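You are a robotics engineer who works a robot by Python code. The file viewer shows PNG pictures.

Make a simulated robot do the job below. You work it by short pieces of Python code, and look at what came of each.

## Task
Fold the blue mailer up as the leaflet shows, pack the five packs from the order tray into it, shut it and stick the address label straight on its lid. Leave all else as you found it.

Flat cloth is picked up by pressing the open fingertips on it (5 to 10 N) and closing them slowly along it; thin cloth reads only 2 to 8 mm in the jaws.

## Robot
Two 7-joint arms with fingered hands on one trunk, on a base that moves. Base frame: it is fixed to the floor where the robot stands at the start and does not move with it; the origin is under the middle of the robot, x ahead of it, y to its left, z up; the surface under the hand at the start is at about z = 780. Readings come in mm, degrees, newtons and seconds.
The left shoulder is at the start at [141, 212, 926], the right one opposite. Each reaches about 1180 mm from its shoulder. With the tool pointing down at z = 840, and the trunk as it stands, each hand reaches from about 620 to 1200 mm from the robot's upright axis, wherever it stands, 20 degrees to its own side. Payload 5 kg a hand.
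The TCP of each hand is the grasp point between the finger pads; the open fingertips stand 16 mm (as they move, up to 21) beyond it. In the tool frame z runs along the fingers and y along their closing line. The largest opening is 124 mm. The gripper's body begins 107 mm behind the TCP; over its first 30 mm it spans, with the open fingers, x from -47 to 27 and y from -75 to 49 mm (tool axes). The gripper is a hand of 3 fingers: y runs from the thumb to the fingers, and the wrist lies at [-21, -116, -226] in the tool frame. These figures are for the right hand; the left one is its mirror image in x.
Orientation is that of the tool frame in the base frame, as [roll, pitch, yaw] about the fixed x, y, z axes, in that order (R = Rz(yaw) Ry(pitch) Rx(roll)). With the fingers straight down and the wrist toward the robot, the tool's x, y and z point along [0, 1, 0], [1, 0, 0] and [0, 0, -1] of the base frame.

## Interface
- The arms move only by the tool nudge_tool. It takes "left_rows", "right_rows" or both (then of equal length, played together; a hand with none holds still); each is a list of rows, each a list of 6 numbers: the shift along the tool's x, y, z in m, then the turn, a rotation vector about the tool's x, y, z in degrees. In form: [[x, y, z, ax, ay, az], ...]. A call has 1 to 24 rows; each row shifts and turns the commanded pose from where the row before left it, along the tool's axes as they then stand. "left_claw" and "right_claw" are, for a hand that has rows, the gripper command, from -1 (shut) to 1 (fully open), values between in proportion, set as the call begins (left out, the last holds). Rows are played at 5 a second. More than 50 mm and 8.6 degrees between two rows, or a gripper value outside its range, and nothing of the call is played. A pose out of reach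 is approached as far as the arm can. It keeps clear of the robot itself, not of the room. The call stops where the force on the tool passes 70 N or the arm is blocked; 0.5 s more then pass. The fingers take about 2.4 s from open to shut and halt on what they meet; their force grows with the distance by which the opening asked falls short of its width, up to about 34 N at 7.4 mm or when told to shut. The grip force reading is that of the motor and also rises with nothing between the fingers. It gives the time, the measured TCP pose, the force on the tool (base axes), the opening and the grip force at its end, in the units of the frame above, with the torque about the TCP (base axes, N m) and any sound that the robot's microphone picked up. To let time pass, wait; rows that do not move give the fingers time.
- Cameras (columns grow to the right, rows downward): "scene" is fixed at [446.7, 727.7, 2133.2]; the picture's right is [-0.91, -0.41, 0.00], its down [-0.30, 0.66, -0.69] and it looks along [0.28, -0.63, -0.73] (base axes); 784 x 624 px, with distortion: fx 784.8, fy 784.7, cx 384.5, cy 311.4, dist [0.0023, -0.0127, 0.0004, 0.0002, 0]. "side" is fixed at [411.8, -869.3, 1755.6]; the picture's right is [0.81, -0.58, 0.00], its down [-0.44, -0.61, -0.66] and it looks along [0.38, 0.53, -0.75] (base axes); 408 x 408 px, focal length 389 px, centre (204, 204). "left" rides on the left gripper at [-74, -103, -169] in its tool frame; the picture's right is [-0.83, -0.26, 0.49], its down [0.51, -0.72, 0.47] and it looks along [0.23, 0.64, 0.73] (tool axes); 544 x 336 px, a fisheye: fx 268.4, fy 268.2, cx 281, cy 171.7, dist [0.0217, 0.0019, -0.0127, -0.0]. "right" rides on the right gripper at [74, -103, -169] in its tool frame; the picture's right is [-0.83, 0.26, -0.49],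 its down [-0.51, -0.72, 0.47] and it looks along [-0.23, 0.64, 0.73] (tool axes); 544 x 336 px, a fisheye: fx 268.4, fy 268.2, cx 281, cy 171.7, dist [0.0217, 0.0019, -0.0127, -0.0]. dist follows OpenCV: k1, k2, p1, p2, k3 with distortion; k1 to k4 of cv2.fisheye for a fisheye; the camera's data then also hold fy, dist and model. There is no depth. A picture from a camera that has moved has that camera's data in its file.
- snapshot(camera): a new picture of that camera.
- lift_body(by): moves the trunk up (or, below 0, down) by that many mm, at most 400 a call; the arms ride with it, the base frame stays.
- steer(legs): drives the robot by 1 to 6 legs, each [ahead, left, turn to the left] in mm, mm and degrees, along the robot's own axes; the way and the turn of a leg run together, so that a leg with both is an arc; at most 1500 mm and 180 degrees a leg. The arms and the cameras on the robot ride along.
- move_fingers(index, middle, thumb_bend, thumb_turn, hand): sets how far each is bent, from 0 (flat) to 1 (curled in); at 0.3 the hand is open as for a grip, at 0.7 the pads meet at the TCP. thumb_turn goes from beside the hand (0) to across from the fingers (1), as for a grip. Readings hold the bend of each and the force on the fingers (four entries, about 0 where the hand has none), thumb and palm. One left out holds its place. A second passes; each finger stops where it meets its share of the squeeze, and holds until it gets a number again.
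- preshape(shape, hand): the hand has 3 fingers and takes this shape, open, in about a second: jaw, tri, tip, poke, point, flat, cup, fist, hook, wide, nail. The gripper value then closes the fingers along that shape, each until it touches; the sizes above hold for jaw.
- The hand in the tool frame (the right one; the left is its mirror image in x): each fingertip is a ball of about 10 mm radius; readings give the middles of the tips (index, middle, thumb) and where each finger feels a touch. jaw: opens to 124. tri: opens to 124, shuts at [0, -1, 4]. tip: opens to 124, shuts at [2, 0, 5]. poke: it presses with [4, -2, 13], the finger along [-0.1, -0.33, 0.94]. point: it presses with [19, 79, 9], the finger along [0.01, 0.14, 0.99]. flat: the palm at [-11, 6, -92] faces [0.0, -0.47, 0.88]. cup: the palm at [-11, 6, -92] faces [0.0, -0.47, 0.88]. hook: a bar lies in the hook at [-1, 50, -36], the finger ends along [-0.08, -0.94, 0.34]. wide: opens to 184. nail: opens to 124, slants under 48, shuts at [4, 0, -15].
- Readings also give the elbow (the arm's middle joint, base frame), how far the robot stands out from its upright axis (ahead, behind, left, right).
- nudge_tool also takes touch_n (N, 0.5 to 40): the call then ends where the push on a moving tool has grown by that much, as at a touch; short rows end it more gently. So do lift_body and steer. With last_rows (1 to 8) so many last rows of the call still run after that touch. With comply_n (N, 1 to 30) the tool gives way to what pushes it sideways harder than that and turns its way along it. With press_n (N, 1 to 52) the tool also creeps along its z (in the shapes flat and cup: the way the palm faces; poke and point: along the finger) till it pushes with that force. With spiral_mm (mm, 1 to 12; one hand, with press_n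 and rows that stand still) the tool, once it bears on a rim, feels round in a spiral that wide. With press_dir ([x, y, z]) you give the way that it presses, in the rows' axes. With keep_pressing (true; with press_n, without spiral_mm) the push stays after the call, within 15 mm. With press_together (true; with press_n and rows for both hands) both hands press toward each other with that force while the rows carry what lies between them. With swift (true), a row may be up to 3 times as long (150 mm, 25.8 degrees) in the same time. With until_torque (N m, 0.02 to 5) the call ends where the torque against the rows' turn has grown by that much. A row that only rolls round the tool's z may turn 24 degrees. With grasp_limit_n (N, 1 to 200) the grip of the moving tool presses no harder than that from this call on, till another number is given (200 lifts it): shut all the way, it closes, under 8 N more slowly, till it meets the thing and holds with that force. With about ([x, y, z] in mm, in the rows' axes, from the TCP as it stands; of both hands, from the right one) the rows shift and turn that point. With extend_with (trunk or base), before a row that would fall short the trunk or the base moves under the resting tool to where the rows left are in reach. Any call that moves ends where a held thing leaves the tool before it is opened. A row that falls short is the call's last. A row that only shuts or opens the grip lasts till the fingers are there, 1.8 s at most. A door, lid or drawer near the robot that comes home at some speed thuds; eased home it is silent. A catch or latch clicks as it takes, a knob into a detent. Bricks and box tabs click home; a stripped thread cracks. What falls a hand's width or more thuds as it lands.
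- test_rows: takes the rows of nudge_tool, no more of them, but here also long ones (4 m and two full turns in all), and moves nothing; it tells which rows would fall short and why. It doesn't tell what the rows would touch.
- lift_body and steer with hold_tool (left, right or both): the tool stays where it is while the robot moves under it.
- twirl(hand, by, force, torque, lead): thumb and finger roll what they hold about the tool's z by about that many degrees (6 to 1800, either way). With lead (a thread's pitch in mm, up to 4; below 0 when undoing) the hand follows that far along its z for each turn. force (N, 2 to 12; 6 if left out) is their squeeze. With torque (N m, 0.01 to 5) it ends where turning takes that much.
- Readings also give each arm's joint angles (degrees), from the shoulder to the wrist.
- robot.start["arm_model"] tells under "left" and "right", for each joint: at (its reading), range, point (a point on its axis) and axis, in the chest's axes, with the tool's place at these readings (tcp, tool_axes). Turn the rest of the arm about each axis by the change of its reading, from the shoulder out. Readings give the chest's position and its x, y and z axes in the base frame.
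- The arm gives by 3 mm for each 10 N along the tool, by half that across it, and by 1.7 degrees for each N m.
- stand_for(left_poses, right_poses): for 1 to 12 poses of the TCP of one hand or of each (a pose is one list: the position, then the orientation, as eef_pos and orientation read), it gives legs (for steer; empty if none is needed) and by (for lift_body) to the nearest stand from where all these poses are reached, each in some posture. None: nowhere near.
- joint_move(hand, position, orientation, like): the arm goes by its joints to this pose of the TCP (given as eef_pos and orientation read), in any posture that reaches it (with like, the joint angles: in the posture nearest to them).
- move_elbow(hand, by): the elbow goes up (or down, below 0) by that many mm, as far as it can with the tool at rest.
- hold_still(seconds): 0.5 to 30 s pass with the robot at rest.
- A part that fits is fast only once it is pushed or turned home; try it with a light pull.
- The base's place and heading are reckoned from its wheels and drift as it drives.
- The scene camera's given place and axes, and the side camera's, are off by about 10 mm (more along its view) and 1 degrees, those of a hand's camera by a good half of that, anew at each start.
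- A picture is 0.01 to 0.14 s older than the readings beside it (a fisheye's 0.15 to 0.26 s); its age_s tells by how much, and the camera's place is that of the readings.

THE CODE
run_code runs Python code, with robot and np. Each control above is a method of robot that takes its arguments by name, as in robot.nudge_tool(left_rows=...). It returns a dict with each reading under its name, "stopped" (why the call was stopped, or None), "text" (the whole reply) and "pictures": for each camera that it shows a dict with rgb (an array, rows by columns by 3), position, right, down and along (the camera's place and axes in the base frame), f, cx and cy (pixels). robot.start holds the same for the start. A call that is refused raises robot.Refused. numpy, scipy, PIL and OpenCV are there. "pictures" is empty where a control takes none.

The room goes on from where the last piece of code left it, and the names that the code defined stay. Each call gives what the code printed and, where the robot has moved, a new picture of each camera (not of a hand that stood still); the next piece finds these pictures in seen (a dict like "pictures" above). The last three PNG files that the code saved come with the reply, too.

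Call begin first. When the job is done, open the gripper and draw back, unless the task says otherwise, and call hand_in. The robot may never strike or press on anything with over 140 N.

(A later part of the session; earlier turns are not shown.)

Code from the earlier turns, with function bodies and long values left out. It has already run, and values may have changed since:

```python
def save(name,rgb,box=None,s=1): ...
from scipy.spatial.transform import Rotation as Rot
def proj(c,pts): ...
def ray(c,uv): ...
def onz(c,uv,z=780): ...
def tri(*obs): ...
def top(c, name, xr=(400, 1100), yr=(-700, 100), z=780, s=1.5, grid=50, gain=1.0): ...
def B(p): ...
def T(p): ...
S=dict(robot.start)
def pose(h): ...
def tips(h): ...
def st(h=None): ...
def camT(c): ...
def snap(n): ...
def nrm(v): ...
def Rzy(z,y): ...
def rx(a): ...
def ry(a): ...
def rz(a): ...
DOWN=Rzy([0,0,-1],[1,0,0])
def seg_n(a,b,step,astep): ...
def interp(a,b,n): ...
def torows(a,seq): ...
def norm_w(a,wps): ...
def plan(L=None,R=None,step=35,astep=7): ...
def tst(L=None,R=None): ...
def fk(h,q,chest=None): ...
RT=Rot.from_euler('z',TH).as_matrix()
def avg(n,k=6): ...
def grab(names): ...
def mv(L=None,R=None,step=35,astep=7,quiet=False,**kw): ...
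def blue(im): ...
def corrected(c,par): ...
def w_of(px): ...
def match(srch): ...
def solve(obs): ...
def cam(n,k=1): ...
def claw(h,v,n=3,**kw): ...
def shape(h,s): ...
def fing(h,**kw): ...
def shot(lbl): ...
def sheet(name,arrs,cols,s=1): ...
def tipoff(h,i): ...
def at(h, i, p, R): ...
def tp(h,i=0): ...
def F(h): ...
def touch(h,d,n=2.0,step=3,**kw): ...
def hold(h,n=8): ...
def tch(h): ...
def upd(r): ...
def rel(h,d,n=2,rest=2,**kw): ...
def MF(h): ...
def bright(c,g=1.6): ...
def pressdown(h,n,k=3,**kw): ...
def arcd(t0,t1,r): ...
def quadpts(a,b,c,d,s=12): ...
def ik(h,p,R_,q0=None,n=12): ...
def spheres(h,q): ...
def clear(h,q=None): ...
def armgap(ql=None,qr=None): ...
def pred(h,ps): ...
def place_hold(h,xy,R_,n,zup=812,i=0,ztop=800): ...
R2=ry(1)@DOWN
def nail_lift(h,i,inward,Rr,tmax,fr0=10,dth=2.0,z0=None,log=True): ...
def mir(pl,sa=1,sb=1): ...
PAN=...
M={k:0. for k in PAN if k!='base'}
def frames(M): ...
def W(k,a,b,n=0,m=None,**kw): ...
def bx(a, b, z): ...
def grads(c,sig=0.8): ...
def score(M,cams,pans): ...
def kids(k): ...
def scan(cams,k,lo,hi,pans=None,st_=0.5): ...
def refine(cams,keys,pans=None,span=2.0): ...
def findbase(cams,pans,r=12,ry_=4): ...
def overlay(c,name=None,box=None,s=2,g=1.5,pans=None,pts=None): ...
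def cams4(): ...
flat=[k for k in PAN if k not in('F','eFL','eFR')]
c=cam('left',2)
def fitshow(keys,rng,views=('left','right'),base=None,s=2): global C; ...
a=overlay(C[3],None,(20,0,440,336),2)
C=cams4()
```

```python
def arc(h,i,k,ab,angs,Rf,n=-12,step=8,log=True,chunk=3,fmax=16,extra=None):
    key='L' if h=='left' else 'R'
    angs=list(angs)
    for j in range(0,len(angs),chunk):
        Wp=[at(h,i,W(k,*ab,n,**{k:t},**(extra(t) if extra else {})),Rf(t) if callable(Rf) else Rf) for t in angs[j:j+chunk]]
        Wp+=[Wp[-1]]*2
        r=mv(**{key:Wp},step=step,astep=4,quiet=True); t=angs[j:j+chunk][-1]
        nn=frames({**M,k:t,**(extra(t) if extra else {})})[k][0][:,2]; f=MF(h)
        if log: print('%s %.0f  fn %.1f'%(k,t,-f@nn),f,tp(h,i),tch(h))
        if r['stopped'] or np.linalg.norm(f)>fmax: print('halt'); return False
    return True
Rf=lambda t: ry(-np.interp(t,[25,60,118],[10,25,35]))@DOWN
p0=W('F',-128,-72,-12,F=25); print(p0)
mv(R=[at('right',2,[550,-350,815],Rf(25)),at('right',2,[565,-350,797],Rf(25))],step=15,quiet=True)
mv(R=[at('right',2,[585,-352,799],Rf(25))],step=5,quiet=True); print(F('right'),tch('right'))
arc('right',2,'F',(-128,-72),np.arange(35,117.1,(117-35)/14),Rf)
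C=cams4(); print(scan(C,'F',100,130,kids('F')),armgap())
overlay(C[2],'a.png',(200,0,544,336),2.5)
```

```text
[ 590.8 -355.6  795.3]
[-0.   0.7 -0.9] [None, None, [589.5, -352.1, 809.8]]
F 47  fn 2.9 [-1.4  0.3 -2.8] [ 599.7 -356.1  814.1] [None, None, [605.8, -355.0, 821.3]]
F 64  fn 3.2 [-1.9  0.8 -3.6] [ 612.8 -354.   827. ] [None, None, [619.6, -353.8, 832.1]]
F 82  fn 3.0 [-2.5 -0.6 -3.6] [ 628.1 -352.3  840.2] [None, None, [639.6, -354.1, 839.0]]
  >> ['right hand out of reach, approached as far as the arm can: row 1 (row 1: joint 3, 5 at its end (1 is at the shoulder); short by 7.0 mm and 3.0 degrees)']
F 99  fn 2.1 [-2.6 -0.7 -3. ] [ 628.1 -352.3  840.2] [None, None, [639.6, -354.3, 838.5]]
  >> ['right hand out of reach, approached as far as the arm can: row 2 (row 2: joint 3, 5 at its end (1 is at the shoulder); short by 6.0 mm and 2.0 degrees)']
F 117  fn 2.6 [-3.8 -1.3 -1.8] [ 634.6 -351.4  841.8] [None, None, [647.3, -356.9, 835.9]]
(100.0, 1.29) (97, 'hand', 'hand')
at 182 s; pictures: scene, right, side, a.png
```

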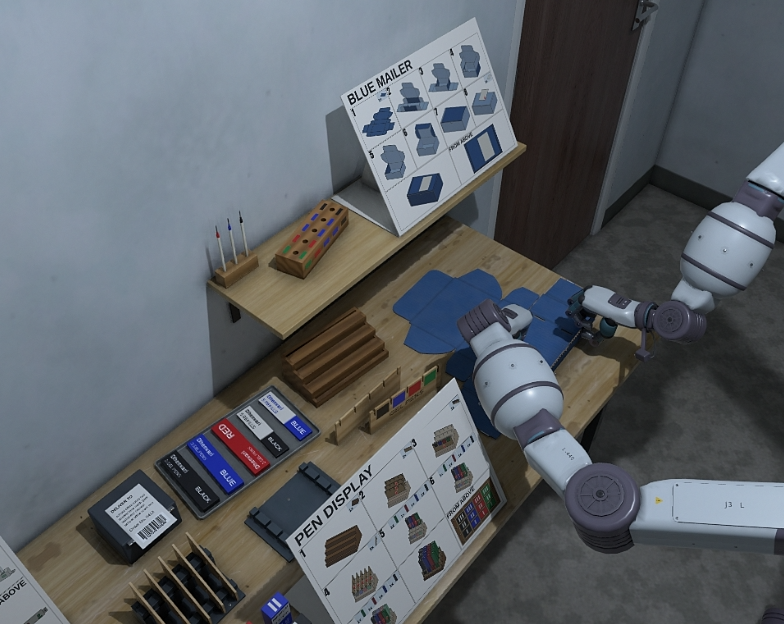

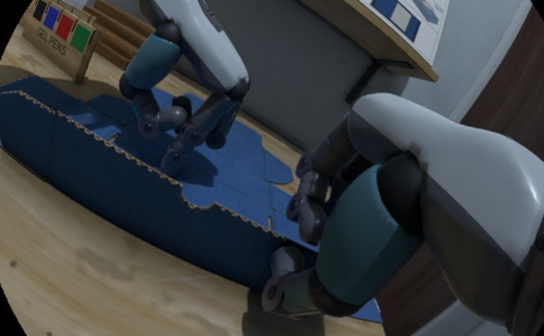

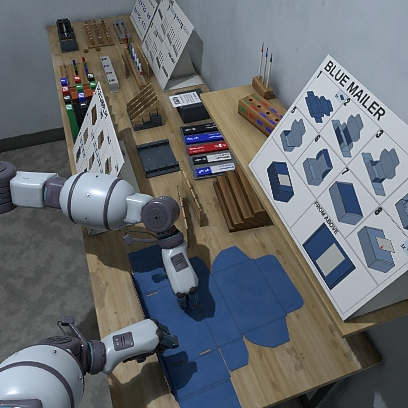

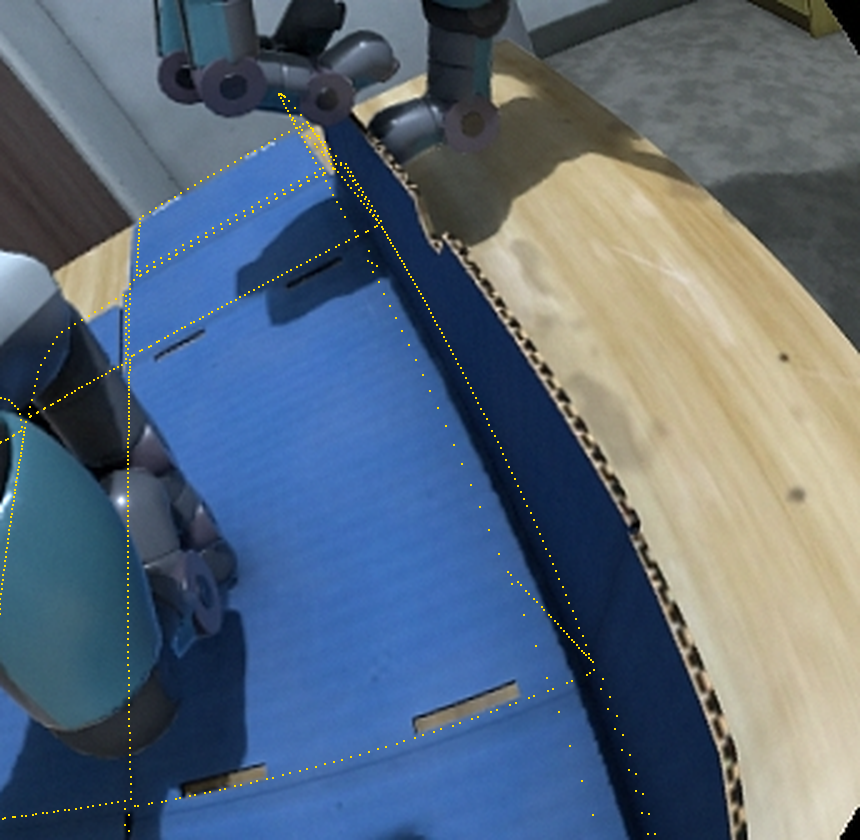

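```python
st()
print(findbase(C,flat,6,2),scan(C,'F',70,110,kids('F')))
for yw in(0,15,30):
  for tl in(-20,-30):
    Rr_=rz(yw)@ry(tl)@DOWN; ps=at('right',2,W('F',-128,-72,-12,F=117),Rr_)
    print(yw,tl,end=' ');q=pred('right',ps); print(armgap(None,q)); tst(R=[ps])
```

```text
left p [ 748.7 -238.8  797.3] y [0.18, -0.97, 0.14] z [0.02, -0.13, -0.99] F [ 4.8  2.2 20.9] w 0.0 g 0.0 elb [ 359.  119. 1022.] q [99.0, 29.0, -71.0, 66.0, 105.0, -61.0, -57.0]
right p [ 671.3 -355.1  844.1] y [0.88, -0.01, 0.48] z [0.48, -0.02, -0.88] F [-3.8 -1.3 -1.8] w 19.3 g 1.9 elb [ 399. -641. 1331.] q [144.0, 19.0, -146.0, 115.0, -164.0, 69.0, -42.0]
{'u': 722.2, 'v': -279.2, 'yaw': 2.9} (78.0, 1.34)
0 -20 right q [146.0, 18.0, -146.0, 108.0, -155.0, 53.0, -48.0] err 0.0 {}
(67, 'hand', 'hand')
every row is in reach
right fingertips at the last pose, as now bent (base frame): [[548.0, -529.0, 874.0], [552.0, -551.0, 887.0], [543.0, -531.0, 839.0]]
0 -30 right q [144.0, 18.0, -147.0, 110.0, -164.0, 64.0, -41.0] err 3.9 {}
(78, 'hand', 'hand')
every row is in reach
right fingertips at the last pose, as now bent (base frame): [[542.0, -527.0, 874.0], [544.0, -548.0, 889.0], [543.0, -531.0, 839.0]]
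15 -20 right q [143.0, 26.0, -143.0, 107.0, -164.0, 42.0, -57.0] err 7.5 {}
(63, 'hand', 'hand')
right hand would fall short: row 1 (row 1: joint 3, 5 at its end (1 is at the shoulder); short by 26.0 mm and 12.0 degrees; another posture of the arm reaches the last pose; with extend_with the robot looks for a place from which the rows are in reach)
right fingertips at the last pose, as now bent (base frame): [[547.0, -528.0, 874.0], [556.0, -548.0, 887.0], [543.0, -531.0, 839.0]]
15 -30 right q [140.0, 28.0, -142.0, 111.0, -164.0, 53.0, -50.0] err 51.8 {}
(97, 'hand', 'hand')
right hand would fall short: row 1 (row 1: joint 3, 5 at its end (1 is at the shoulder); short by 36.0 mm and 16.0 degrees; another posture of the arm reaches the last pose; with extend_with the robot looks for a place from which the rows are in reach)
right fingertips at the last pose, as now bent (base frame): [[541.0, -527.0, 874.0], [548.0, -548.0, 889.0], [543.0, -531.0, 839.0]]
30 -20 right q [133.0, 37.0, -128.0, 104.0, -164.0, 29.0, -82.0] err 4.6 {}
(54, 'hand', 'hand')
right hand would fall short: row 1 (row 1: joint 3, 5 at its end (1 is at the shoulder); short by 36.0 mm and 30.0 degrees; another posture of the arm reaches the last pose; with extend_with the robot looks for a place from which the rows are in reach)
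right fingertips at the last pose, as now bent (base frame): [[546.0, -527.0, 874.0], [560.0, -544.0, 887.0], [543.0, -531.0, 839.0]]
30 -30 right q [114.0, 46.0, -106.0, 107.0, -164.0, 34.0, -92.0] err 28.8 {}
(70, 'hand', 'hand')
right hand would fall short: row 1 (row 1: joint 3, 5 at its end (1 is at the shoulder); short by 37.0 mm and 30.0 degrees; another posture of the arm reaches the last pose; with extend_with the robot looks for a place from which the rows are in reach)
right fingertips at the last pose, as now bent (base frame): [[540.0, -528.0, 874.0], [552.0, -546.0, 888.0], [543.0, -531.0, 839.0]]
at 182 s; pictures: scene, side
```

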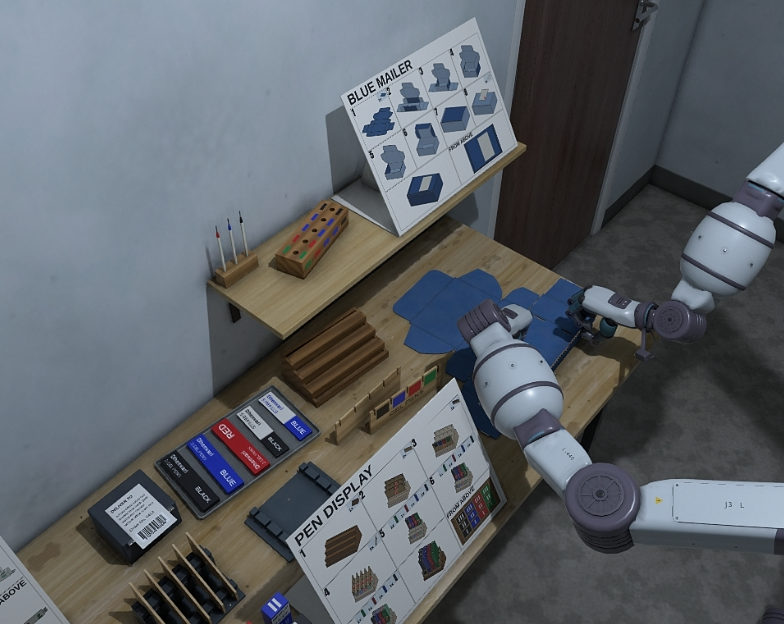

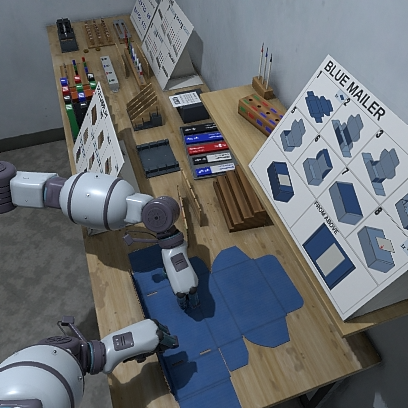

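```python
def arc(h,i,k,ab,angs,Rf,n=-12,step=8,log=True,chunk=3,fmax=16,extra=None):
    key='L' if h=='left' else 'R'
    angs=list(angs)
    for j in range(0,len(angs),chunk):
        Wp=[at(h,i,W(k,*ab,n,**{k:t},**(extra(t) if extra else {})),Rf(t) if callable(Rf) else Rf) for t in angs[j:j+chunk]]
        Wp+=[Wp[-1]]*2
        r=mv(**{key:Wp},step=step,astep=4,quiet=True); t=angs[j:j+chunk][-1]
        nn=frames({**M,k:t,**(extra(t) if extra else {})})[k][0][:,2]; f=MF(h)
        if log: print('%s %.0f  fn %.1f'%(k,t,-f@nn),f,tp(h,i),tch(h))
        if r['stopped'] or 'out of reach' in r['text'] or np.linalg.norm(f)>fmax: print('halt'); return False
    return True
arc('right',2,'F',(-125,-72),np.linspace(80,117,9),ry(-19)@DOWN)
C=cams4(); print(findbase(C,flat,4,1),scan(C,'F',95,130,kids('F')),armgap())
a=overlay(C[2],None,(200,0,544,336),2.5)
mv(R=[pose('right')[0]+[-60,0,0]],step=8,quiet=True)
C=cams4(); print(findbase(C,flat,4,1),scan(C,'F',70,110,kids('F')))
sheet('a.png',[a,overlay(C[2],None,(200,0,544,336),2.5)],2)
```

```text
F 89  fn 3.7 [-3.7  0.5 -0.2] [ 644.6 -356.9  839.5] [None, None, [655.2, -360.1, 832.6]]
F 103  fn 3.3 [-3.  -0.7  1.6] [ 656.  -354.4  838.4] [None, None, [667.1, -358.9, 830.9]]
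F 117  fn 3.3 [-2.3  0.2  2.7] [ 672.3 -353.7  837.5] [None, None, [683.9, -357.8, 829.7]]
{'u': 721.5, 'v': -279.2, 'yaw': 5.1} (115.0, 1.3) (64, 'hand', 'hand')
{'u': 720.4, 'v': -280.2, 'yaw': 5.5} (77.5, 1.34)
at 188 s; pictures: scene, right, side, a.png
```

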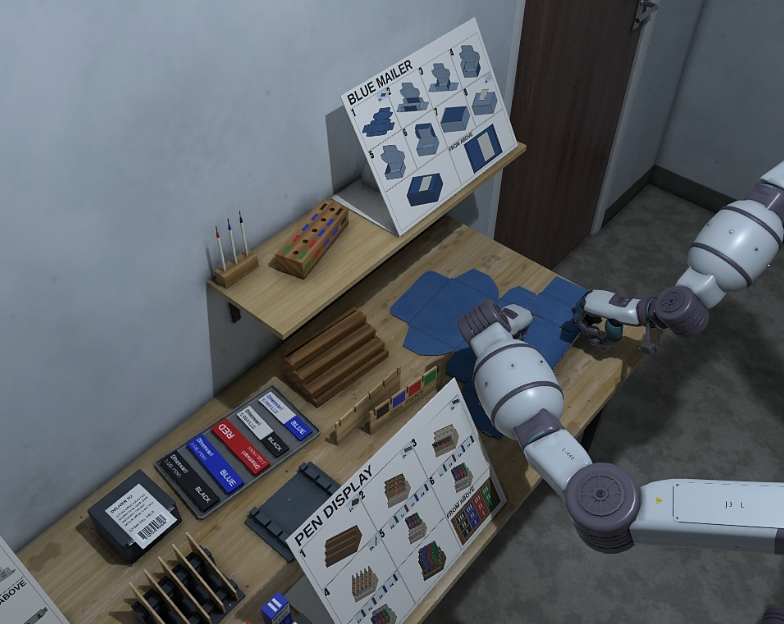

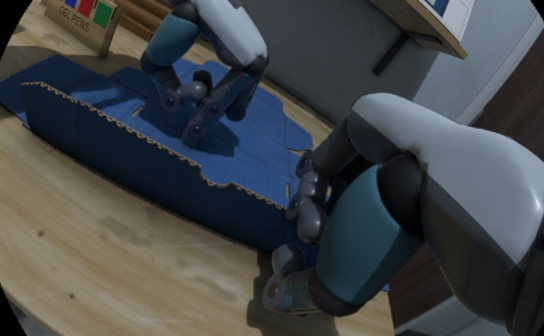

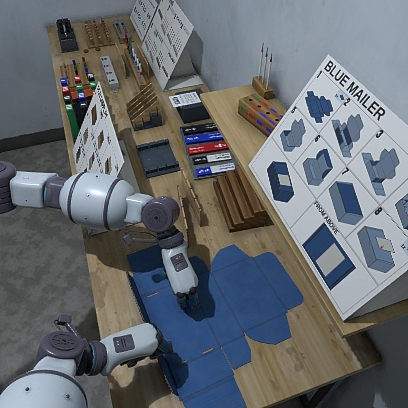

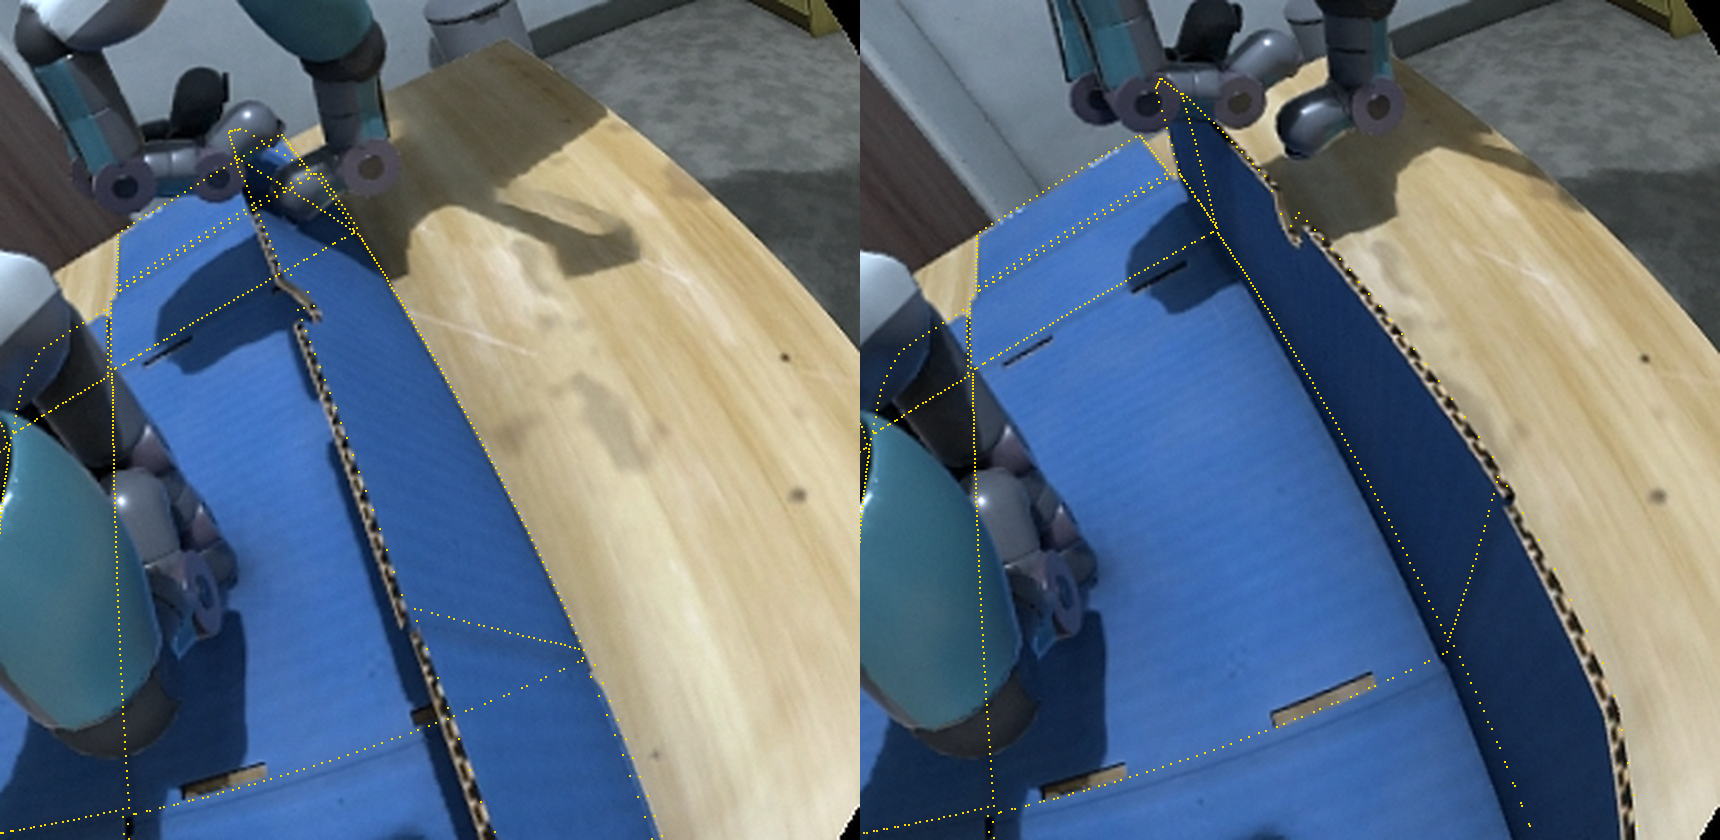

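```python
Rr_=rz(2)@ry(-17)@DOWN
arc('right',2,'F',(-125,-68),np.linspace(76,134,12),Rr_,chunk=4)
C=cams4(); print(findbase(C,flat,4,2),scan(C,'F',115,145,kids('F')),armgap())
a=overlay(C[2],None,(200,0,544,336),2)
mv(R=[pose('right')[0]+[-25,0,8],pose('right')[0]+[-75,0,8]],step=8,quiet=True)
C=cams4(); print(findbase(C,flat,4,1),scan(C,'F',70,110,kids('F')))
sheet('a.png',[a,overlay(C[2],None,(200,0,544,336),2)],2)
```

```text
F 92  fn 1.0 [-1.   0.2 -1.2] [ 647.3 -353.8  834.6] [None, None, [658.0, -355.1, 830.9]]
F 113  fn 3.2 [-3.5  0.2  0. ] [ 666.8 -354.2  837.4] [None, None, [678.5, -359.3, 829.2]]
F 134  fn 4.5 [-5.  -0.2  1.3] [ 688.1 -351.4  830.8] [None, None, [699.9, -356.7, 822.5]]
{'u': 721.4, 'v': -280.8, 'yaw': 4.9} (134.0, 1.23) (53, 'hand', 'hand')
{'u': 721.2, 'v': -281.1, 'yaw': 5.0} (90.0, 1.65)
at 195 s; pictures: scene, side, a.png
```

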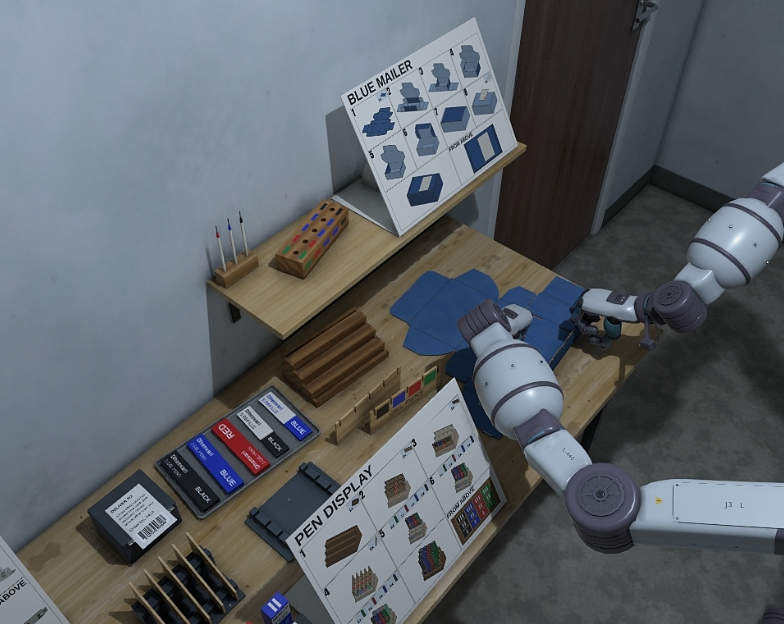

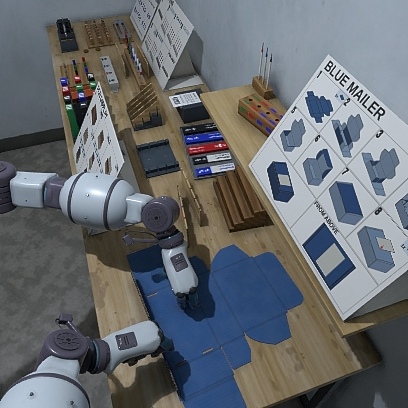

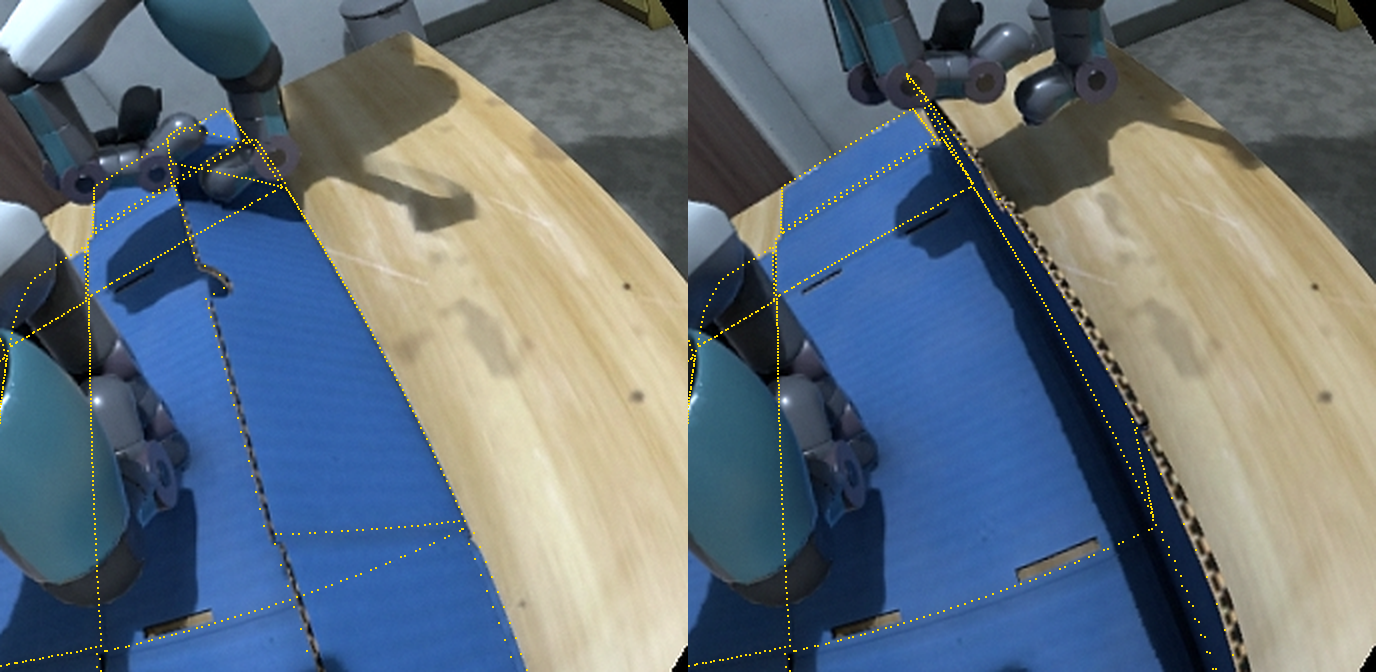

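```python
mv(R=[pose('right')[0]+[-30,-20,70],([520,-560,1020],DOWN),([480,-640,1060],DOWN)])
def jm(h,ps,like):
    r=upd(robot.joint_move(hand=h,position=[float(x) for x in B(ps[0])],orientation=[float(x) for x in Rot.from_matrix(RT@ps[1]).as_euler('xyz',degrees=True)],like=[float(x) for x in like])); st(h); return r
q,e=ik('right',[480,-640,1060],DOWN,[110,55,-60,118,65,-90,55]); print(q,e)
r=jm('right',([480,-640,1060],DOWN),q)
```

```text
right p [ 481.2 -638.3 1061.2] y [1.0, 0.0, 0.0] z [0.0, -0.01, -1.0] F [-0.1 -0.  -0.1] w 16.8 g 0.1 elb [  64. -980. 1220.] q [154.0, 81.0, -109.0, 132.0, -107.0, 74.0, -126.0]
[105.   80.2 -55.7 131.7  71.2 -82.   51. ] 3.595093471822542e-13
right p [ 480.2 -640.2 1062. ] y [1.0, -0.0, 0.0] z [0.0, 0.0, -1.0] F [0.3 0.6 0.8] w 16.8 g 0.1 elb [  83. -976. 1159.] q [102.0, 80.0, -53.0, 132.0, 71.0, -82.0, 51.0]
at 205 s; pictures: scene, right, side
```

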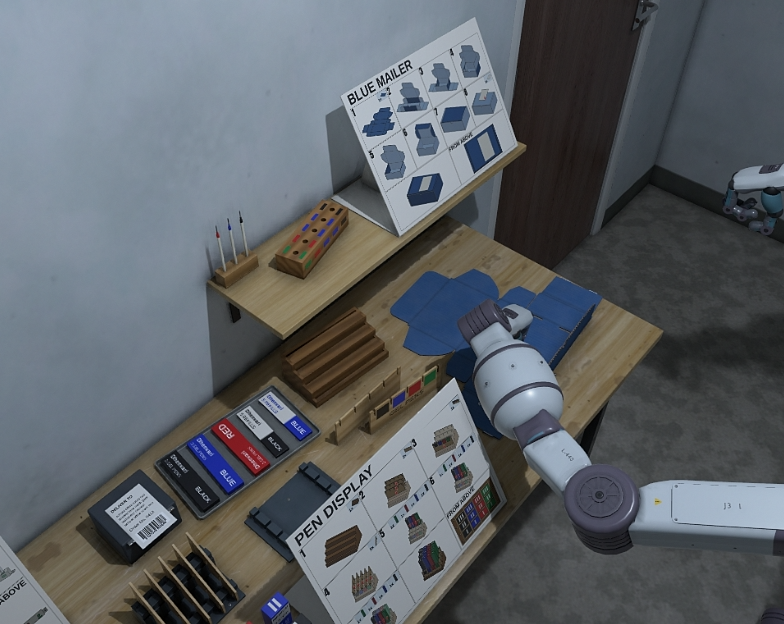

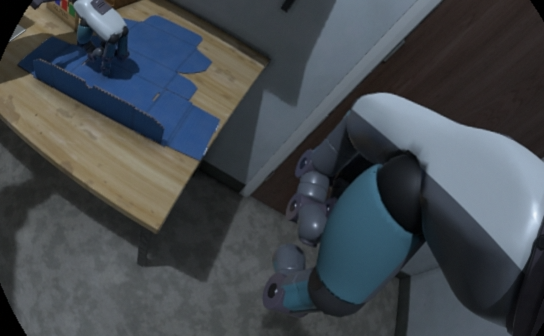

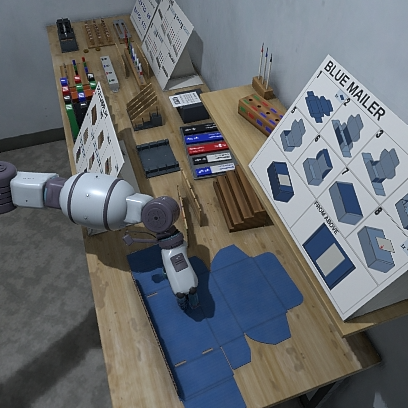

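```python
def drag(h,d,n=5,step=6,dR=None):
    p,R_=pose(h); rows=plan(**{('L' if h=='left' else 'R'):[(p+np.array(d,float),R_ if dR is None else dR@R_)]},step=step,astep=1.5)[h]
    assert len(rows)<=24
    r=upd(robot.nudge_tool(**{h+'_rows':rows},press_n=n,press_dir=[float(x) for x in R_.T@np.array([0,0,-1.])])); print(r['stopped'],tp(h),F(h),clear(h)); return r
pressdown('left',5,5); t0=tp('left'); print(t0,MF('left'))
pred('left',(pose('left')[0]+[-85,-45,0],pose('left')[1]))
drag('left',[-40,-45,0]); drag('left',[-45,0,0])
d=tp('left')-t0; M['u']+=d[0];M['v']+=d[1]
C=cams4(); print(findbase(C,list(PAN),10,5))
overlay(C[1],'a.png','auto',3.5,1.2)
```

```text
[ 746.9 -245.   793.4] [2.6 0.1 9.3]
left q [98.0, 35.0, -74.0, 85.0, 98.0, -55.0, -42.0] err 0.0 {'penleaf': (81, 'fore'), 'table': (85, 'hand')}
None [ 706.4 -290.   793. ] [0.5 0.5 3.9] {'penleaf': (71, 'fore'), 'table': (84, 'hand')}
None [ 661.2 -287.1  791.7] [ 1.9 -0.2  5.8] {'penleaf': (80, 'fore'), 'table': (85, 'hand')}
{'u': 639.2, 'v': -314.5, 'yaw': -0.2}
at 211 s; pictures: scene, left, side, a.png
```

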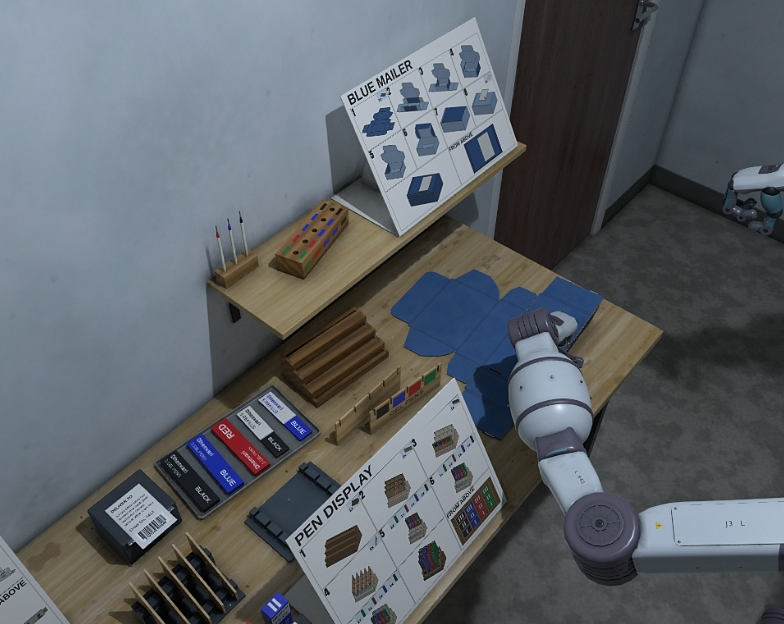

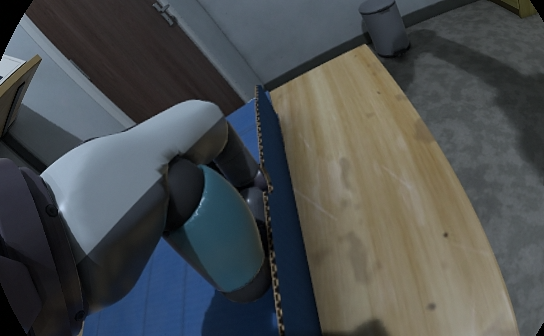

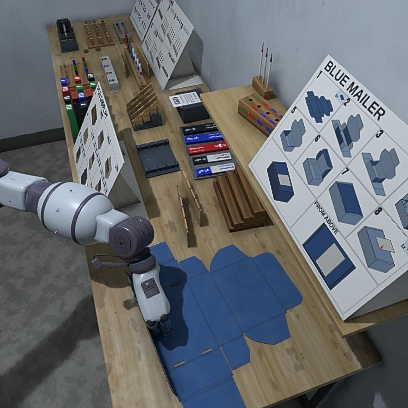

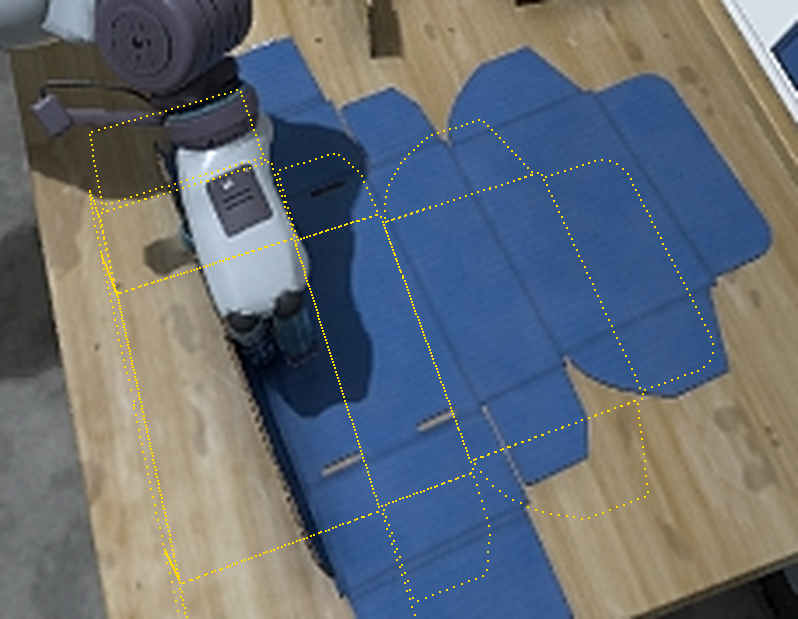

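```python
mv(L=[pose('left')[0]+[15,0,3],pose('left')[0]+[30,0,60],([700,-230,900],rz(-70)@ry(-5)@DOWN)],step=15,quiet=True)
shape('left','jaw'); print(S['left_fingertips'])
M.update(u=721.2,v=-281.1,yaw=5.0)
C=cams4(); print(findbase(C,flat,8,3),scan(C,'F',60,110,kids('F')))
overlay(C[2],'a.png',None,2,1.4)
```

```text
[[-8.1, 68.2, 4.9], [15.1, 69.0, 4.9], [-1.5, -68.4, 2.9]]
{'u': 722.6, 'v': -277.3, 'yaw': 5.2} (78.5, 1.93)
at 215 s; pictures: scene, left, side, a.png
```

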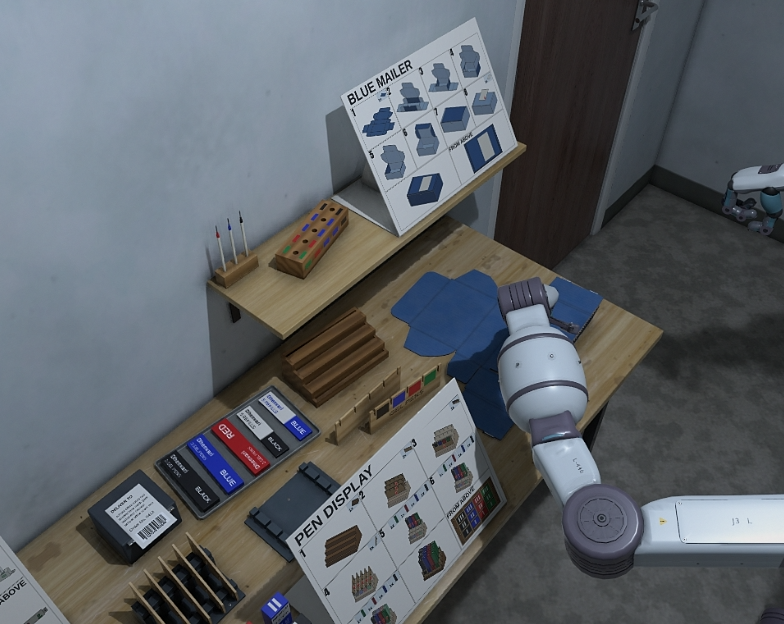

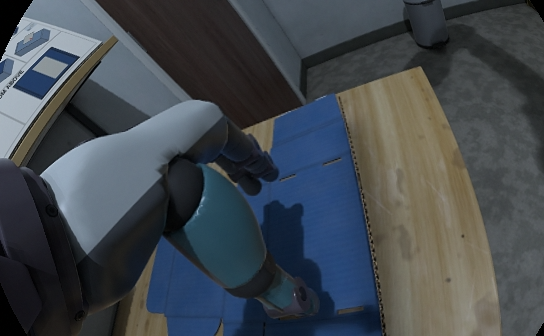

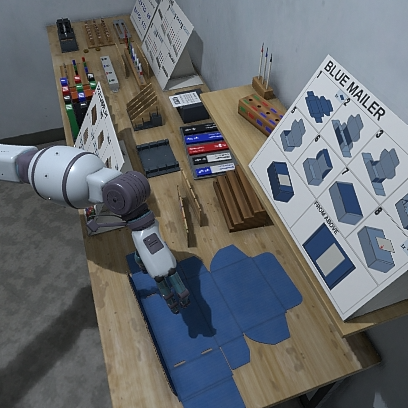

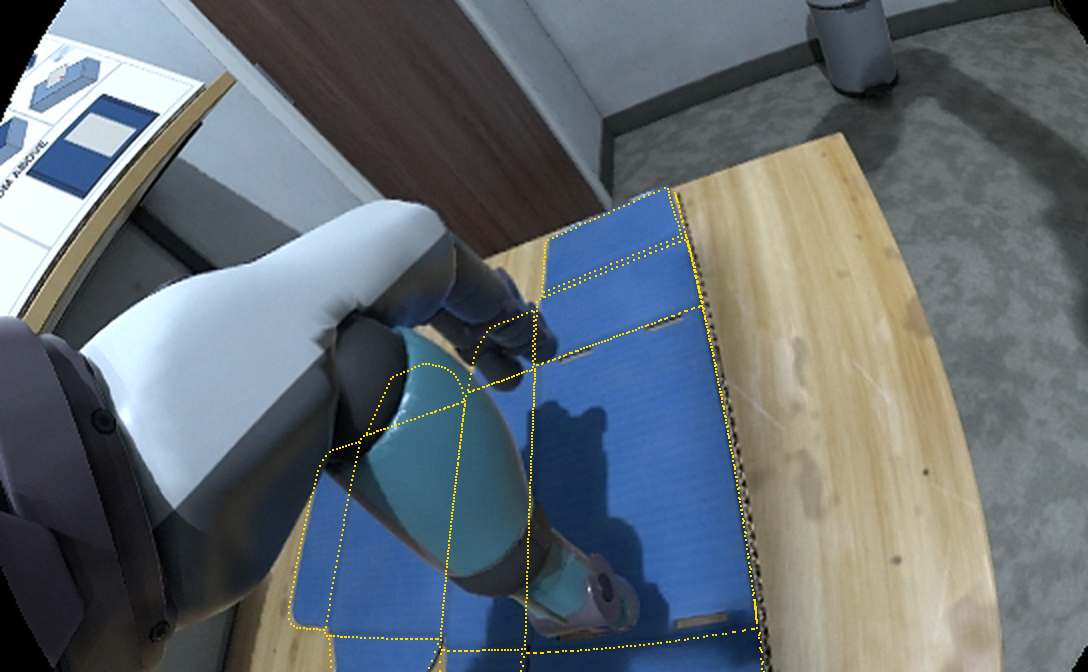

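```python
RJ=rz(-72)@ry(-1)@DOWN
mv(L=[([730,-270,850],RJ),([730,-270,808],RJ)],step=20,quiet=True); print(clear('left'))
touch('left',[0,0,-18],2.5); pressdown('left',8,4); print(tch('left'),S['left_finger forces'],S['left_fingertips'],S['left_touch'])
t0=pose('left')[0]
drag('left',[-30,-30,0],8,dR=rz(-3))
C=cams4(); print(findbase(C,flat,32,5))
```

```text
{'penleaf': (82, 'fore')}
  >> ["stopped in row 5 (left hand): the force on the tool changed by as much as was asked; the commanded pose now lies on the row's line, as far along as the tool got"]
[None, [766.2, -337.0, 782.1], [709.1, -201.0, 782.9]] [0.0, 6.6, 0.0, 0.1, 1.6, 0.0] [[-9.6, 71.2, 4.0], [15.2, 71.1, 4.5], [0.0, -73.0, 1.6]] [None, [11.8, 74.0, 16.7], [0.1, -72.9, 12.0]]
None [ 712.9 -370.1  794.9] [ 1.6  3.9 10. ] {'table': (82, 'hand')}
{'u': 720.9, 'v': -278.5, 'yaw': 5.2}
at 222 s; pictures: scene, left, side
```

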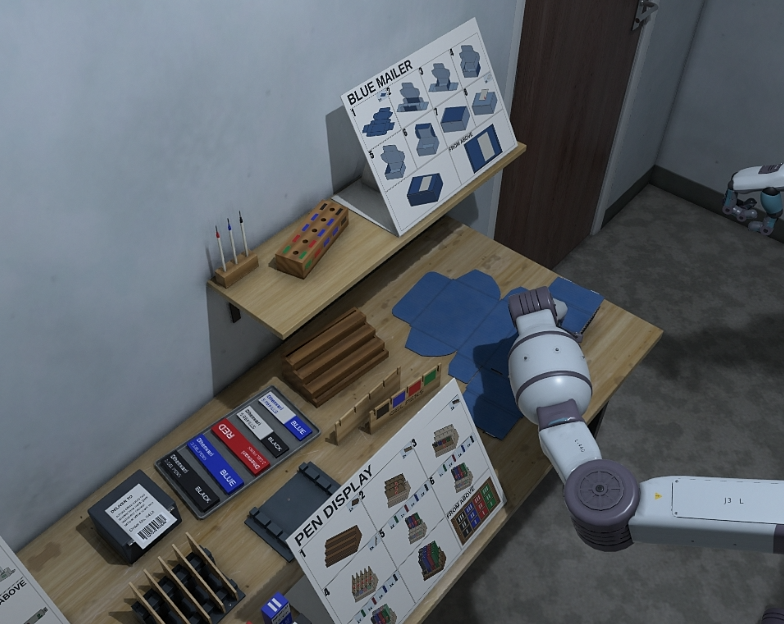

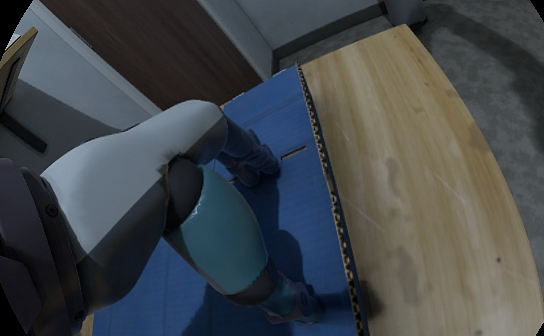

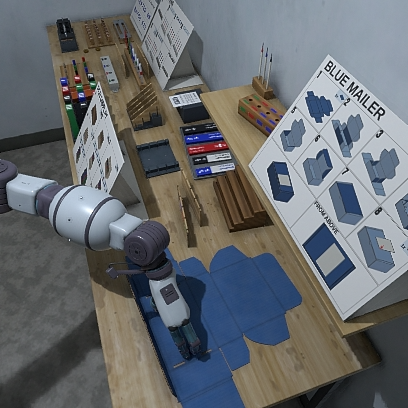

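```python
RJ=rz(-82)@ry(0)@DOWN
mv(L=[pose('left')[0]+[5,5,25],([735,-285,830],RJ)],step=15,quiet=True); print(clear('left'))
shape('left','wide'); claw('left',1,3); print(S['left_fingertips'],S['left_width'],tips('left'))
mv(L=[pose('left')[0]+[0,0,800-tips('left')[:,2].min()]],step=10,quiet=True); print(clear('left'))
touch('left',[0,0,-18],2.5); pressdown('left',7,4); print(tch('left'),S['left_finger forces'],S['left_fingertips'],S['left_touch'],clear('left'))
drag('left',[-20,-20,0],7,dR=rz(-3))
C=cams4(); M['u']-=10; M['v']-=10; print(findbase(C,flat,14,4))
```

```text
{}
[[-8.8, 100.9, -18.7], [14.9, 102.1, -18.7], [0.9, -102.3, -20.2]] 184.0 [[ 738.3 -388.5  841.2]
 [ 762.  -386.5  841.2]
 [ 720.  -185.9  844.5]]
{'table': (67, 'hand')}
  >> ["stopped in row 5 (left hand): the force on the tool changed by as much as was asked; the commanded pose now lies on the row's line, as far along as the tool got"]
[None, [760.9, -392.7, 783.4], [719.1, -186.0, 783.8]] [0.0, 4.8, 0.0, 0.0, 1.0, 0.0] [[-8.8, 100.9, -18.7], [15.1, 101.7, -18.4], [0.9, -102.3, -20.2]] [None, [13.5, 107.6, -8.0], [0.1, -102.9, -9.8]] {'table': (59, 'hand')}
None [ 713.6 -408.   794.4] [2.4 0.4 6.2] {'table': (60, 'hand')}
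{'u': 719.9, 'v': -281.7, 'yaw': 5.5}
at 232 s; pictures: scene, left, side
```

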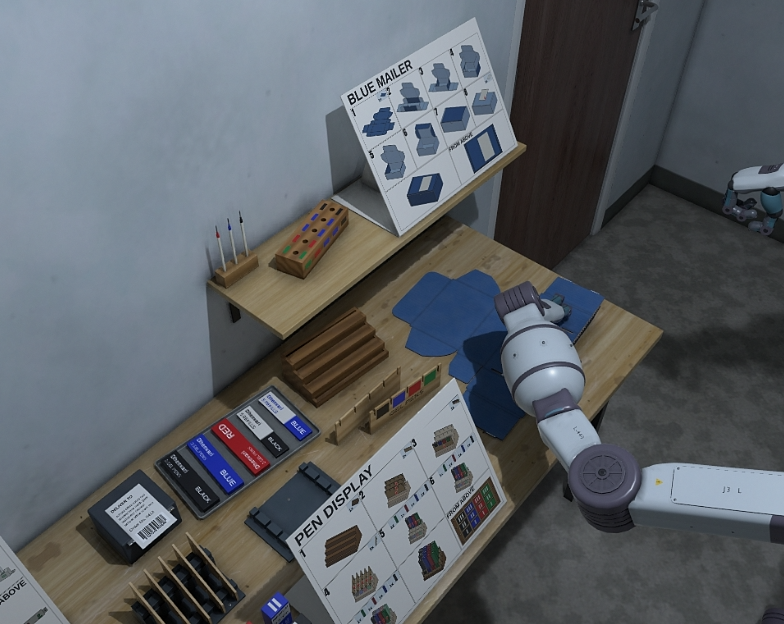

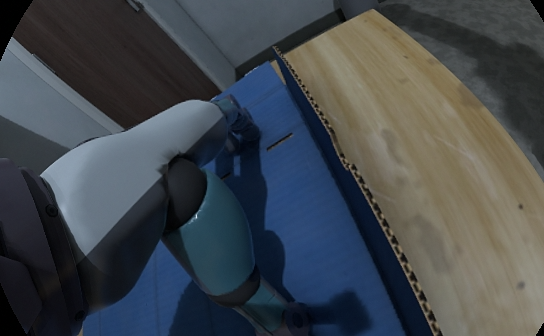

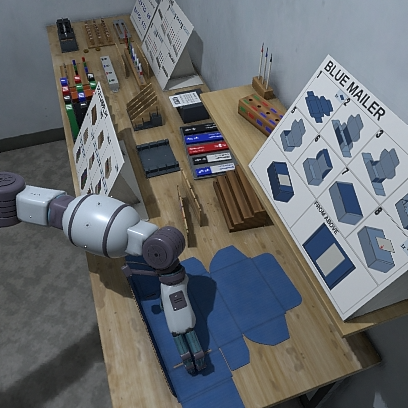

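```python
mv(L=[pose('left')[0]+[10,10,40],([690,-200,930],rz(-70)@DOWN),([600,-60,1000],rz(-35)@DOWN)],quiet=True)
shape('left','jaw'); shape('right','jaw'); claw('right',-0.1,6); print(S['right_width'],S['right_fingertips'])
mv(R=[([620,-420,930],rz(5)@DOWN)],quiet=True)
C=cams4(); print(findbase(C,flat,4,1),scan(C,'F',60,110,kids('F')),clear('left'))
g=W('F',-115,-50); print(g)
RG=rz(M['yaw'])@DOWN
mv(R=[(g+[0,0,70],RG),(g,RG)],step=20)
```

```text
55.5 [[8.3, 37.5, 4.9], [-15.0, 37.4, 4.6], [0.5, -38.7, 4.6]]
{'u': 715.5, 'v': -283.5, 'yaw': 5.2} (82.0, 1.54) {}
[ 644.6 -340.2  826.6]
right p [ 645.  -340.2  823.9] y [1.0, 0.09, -0.0] z [-0.0, 0.0, -1.0] F [ 0.5  0.2 -0.2] w 55.6 g 0.0 elb [ 335. -765. 1004.] q [94.0, 36.0, -72.0, 108.0, 37.0, -80.0, 63.0]
at 245 s; pictures: scene, right, left, side
```

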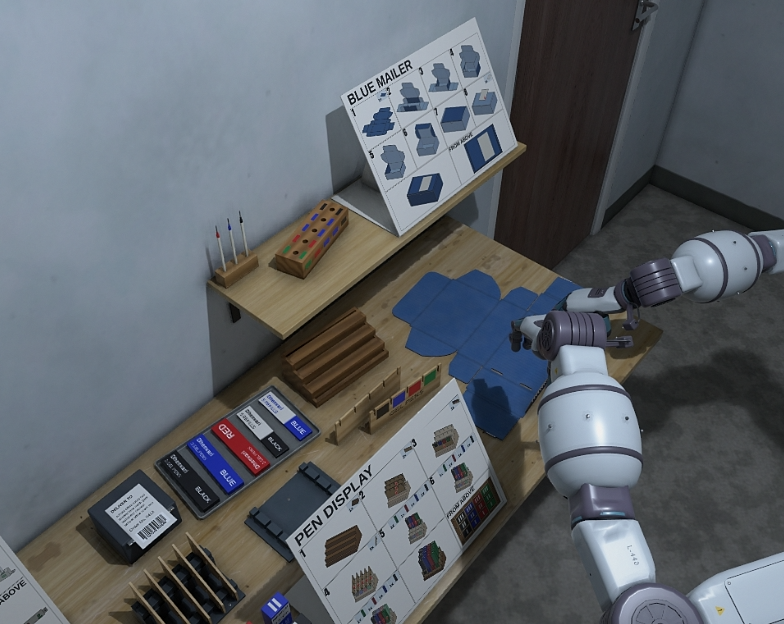

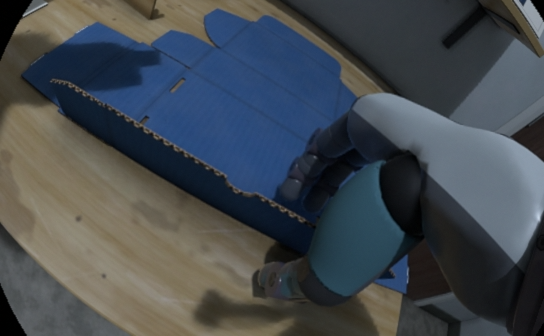

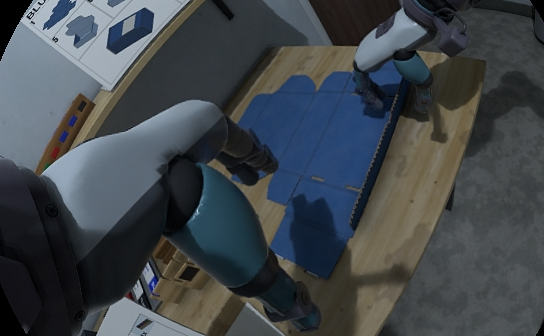

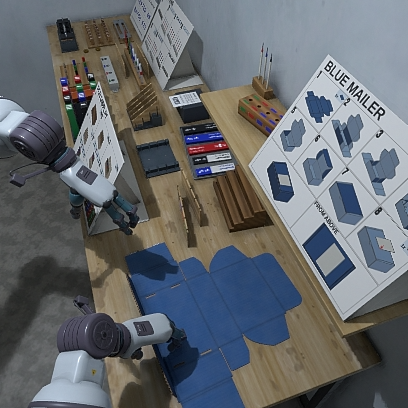

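```python
r=claw('right',-1,10,grasp_limit_n=10); print(S['right_width'],S['right_grip_force'],S['right_finger forces'],F('right'))
def carry(h,u,v,yaw,step=12):
    p,R_=pose(h); o=np.array([M['u'],M['v'],p[2]]); dy=yaw-M['yaw']
    mv(**{('L' if h=='left' else 'R'):[(np.array([u,v,p[2]])+rz(dy)@(p-o),rz(dy)@R_)]},step=step,astep=2.5,quiet=True); M.update(u=u,v=v,yaw=yaw)
carry('right',640,-350,0); st('right')
claw('right',-0.3,6)
mv(R=[pose('right')[0]+[0,0,80],([640,-480,960],DOWN)],quiet=True)
C=cams4(); print(findbase(C,flat,8,3),scan(C,'F',60,110,kids('F')))
overlay(C[2],'a.png',(200,0,544,336),2.5,1.4)
```

```text
0.1 9.8 [7.6, 2.1, 0.0, 0.1, 9.0, 0.0] [0.7 0.5 1. ]
right p [ 564.3 -402.5  824.8] y [1.0, -0.0, 0.0] z [0.0, -0.01, -1.0] F [ 0.9 -1.1  3.3] w 0.1 g 9.8 elb [ 279. -830. 1008.] q [90.0, 46.0, -71.0, 122.0, 34.0, -85.0, 71.0]
{'u': 632.3, 'v': -345.2, 'yaw': 3.5} (83.5, 1.99)
at 256 s; pictures: scene, right, side, a.png
```

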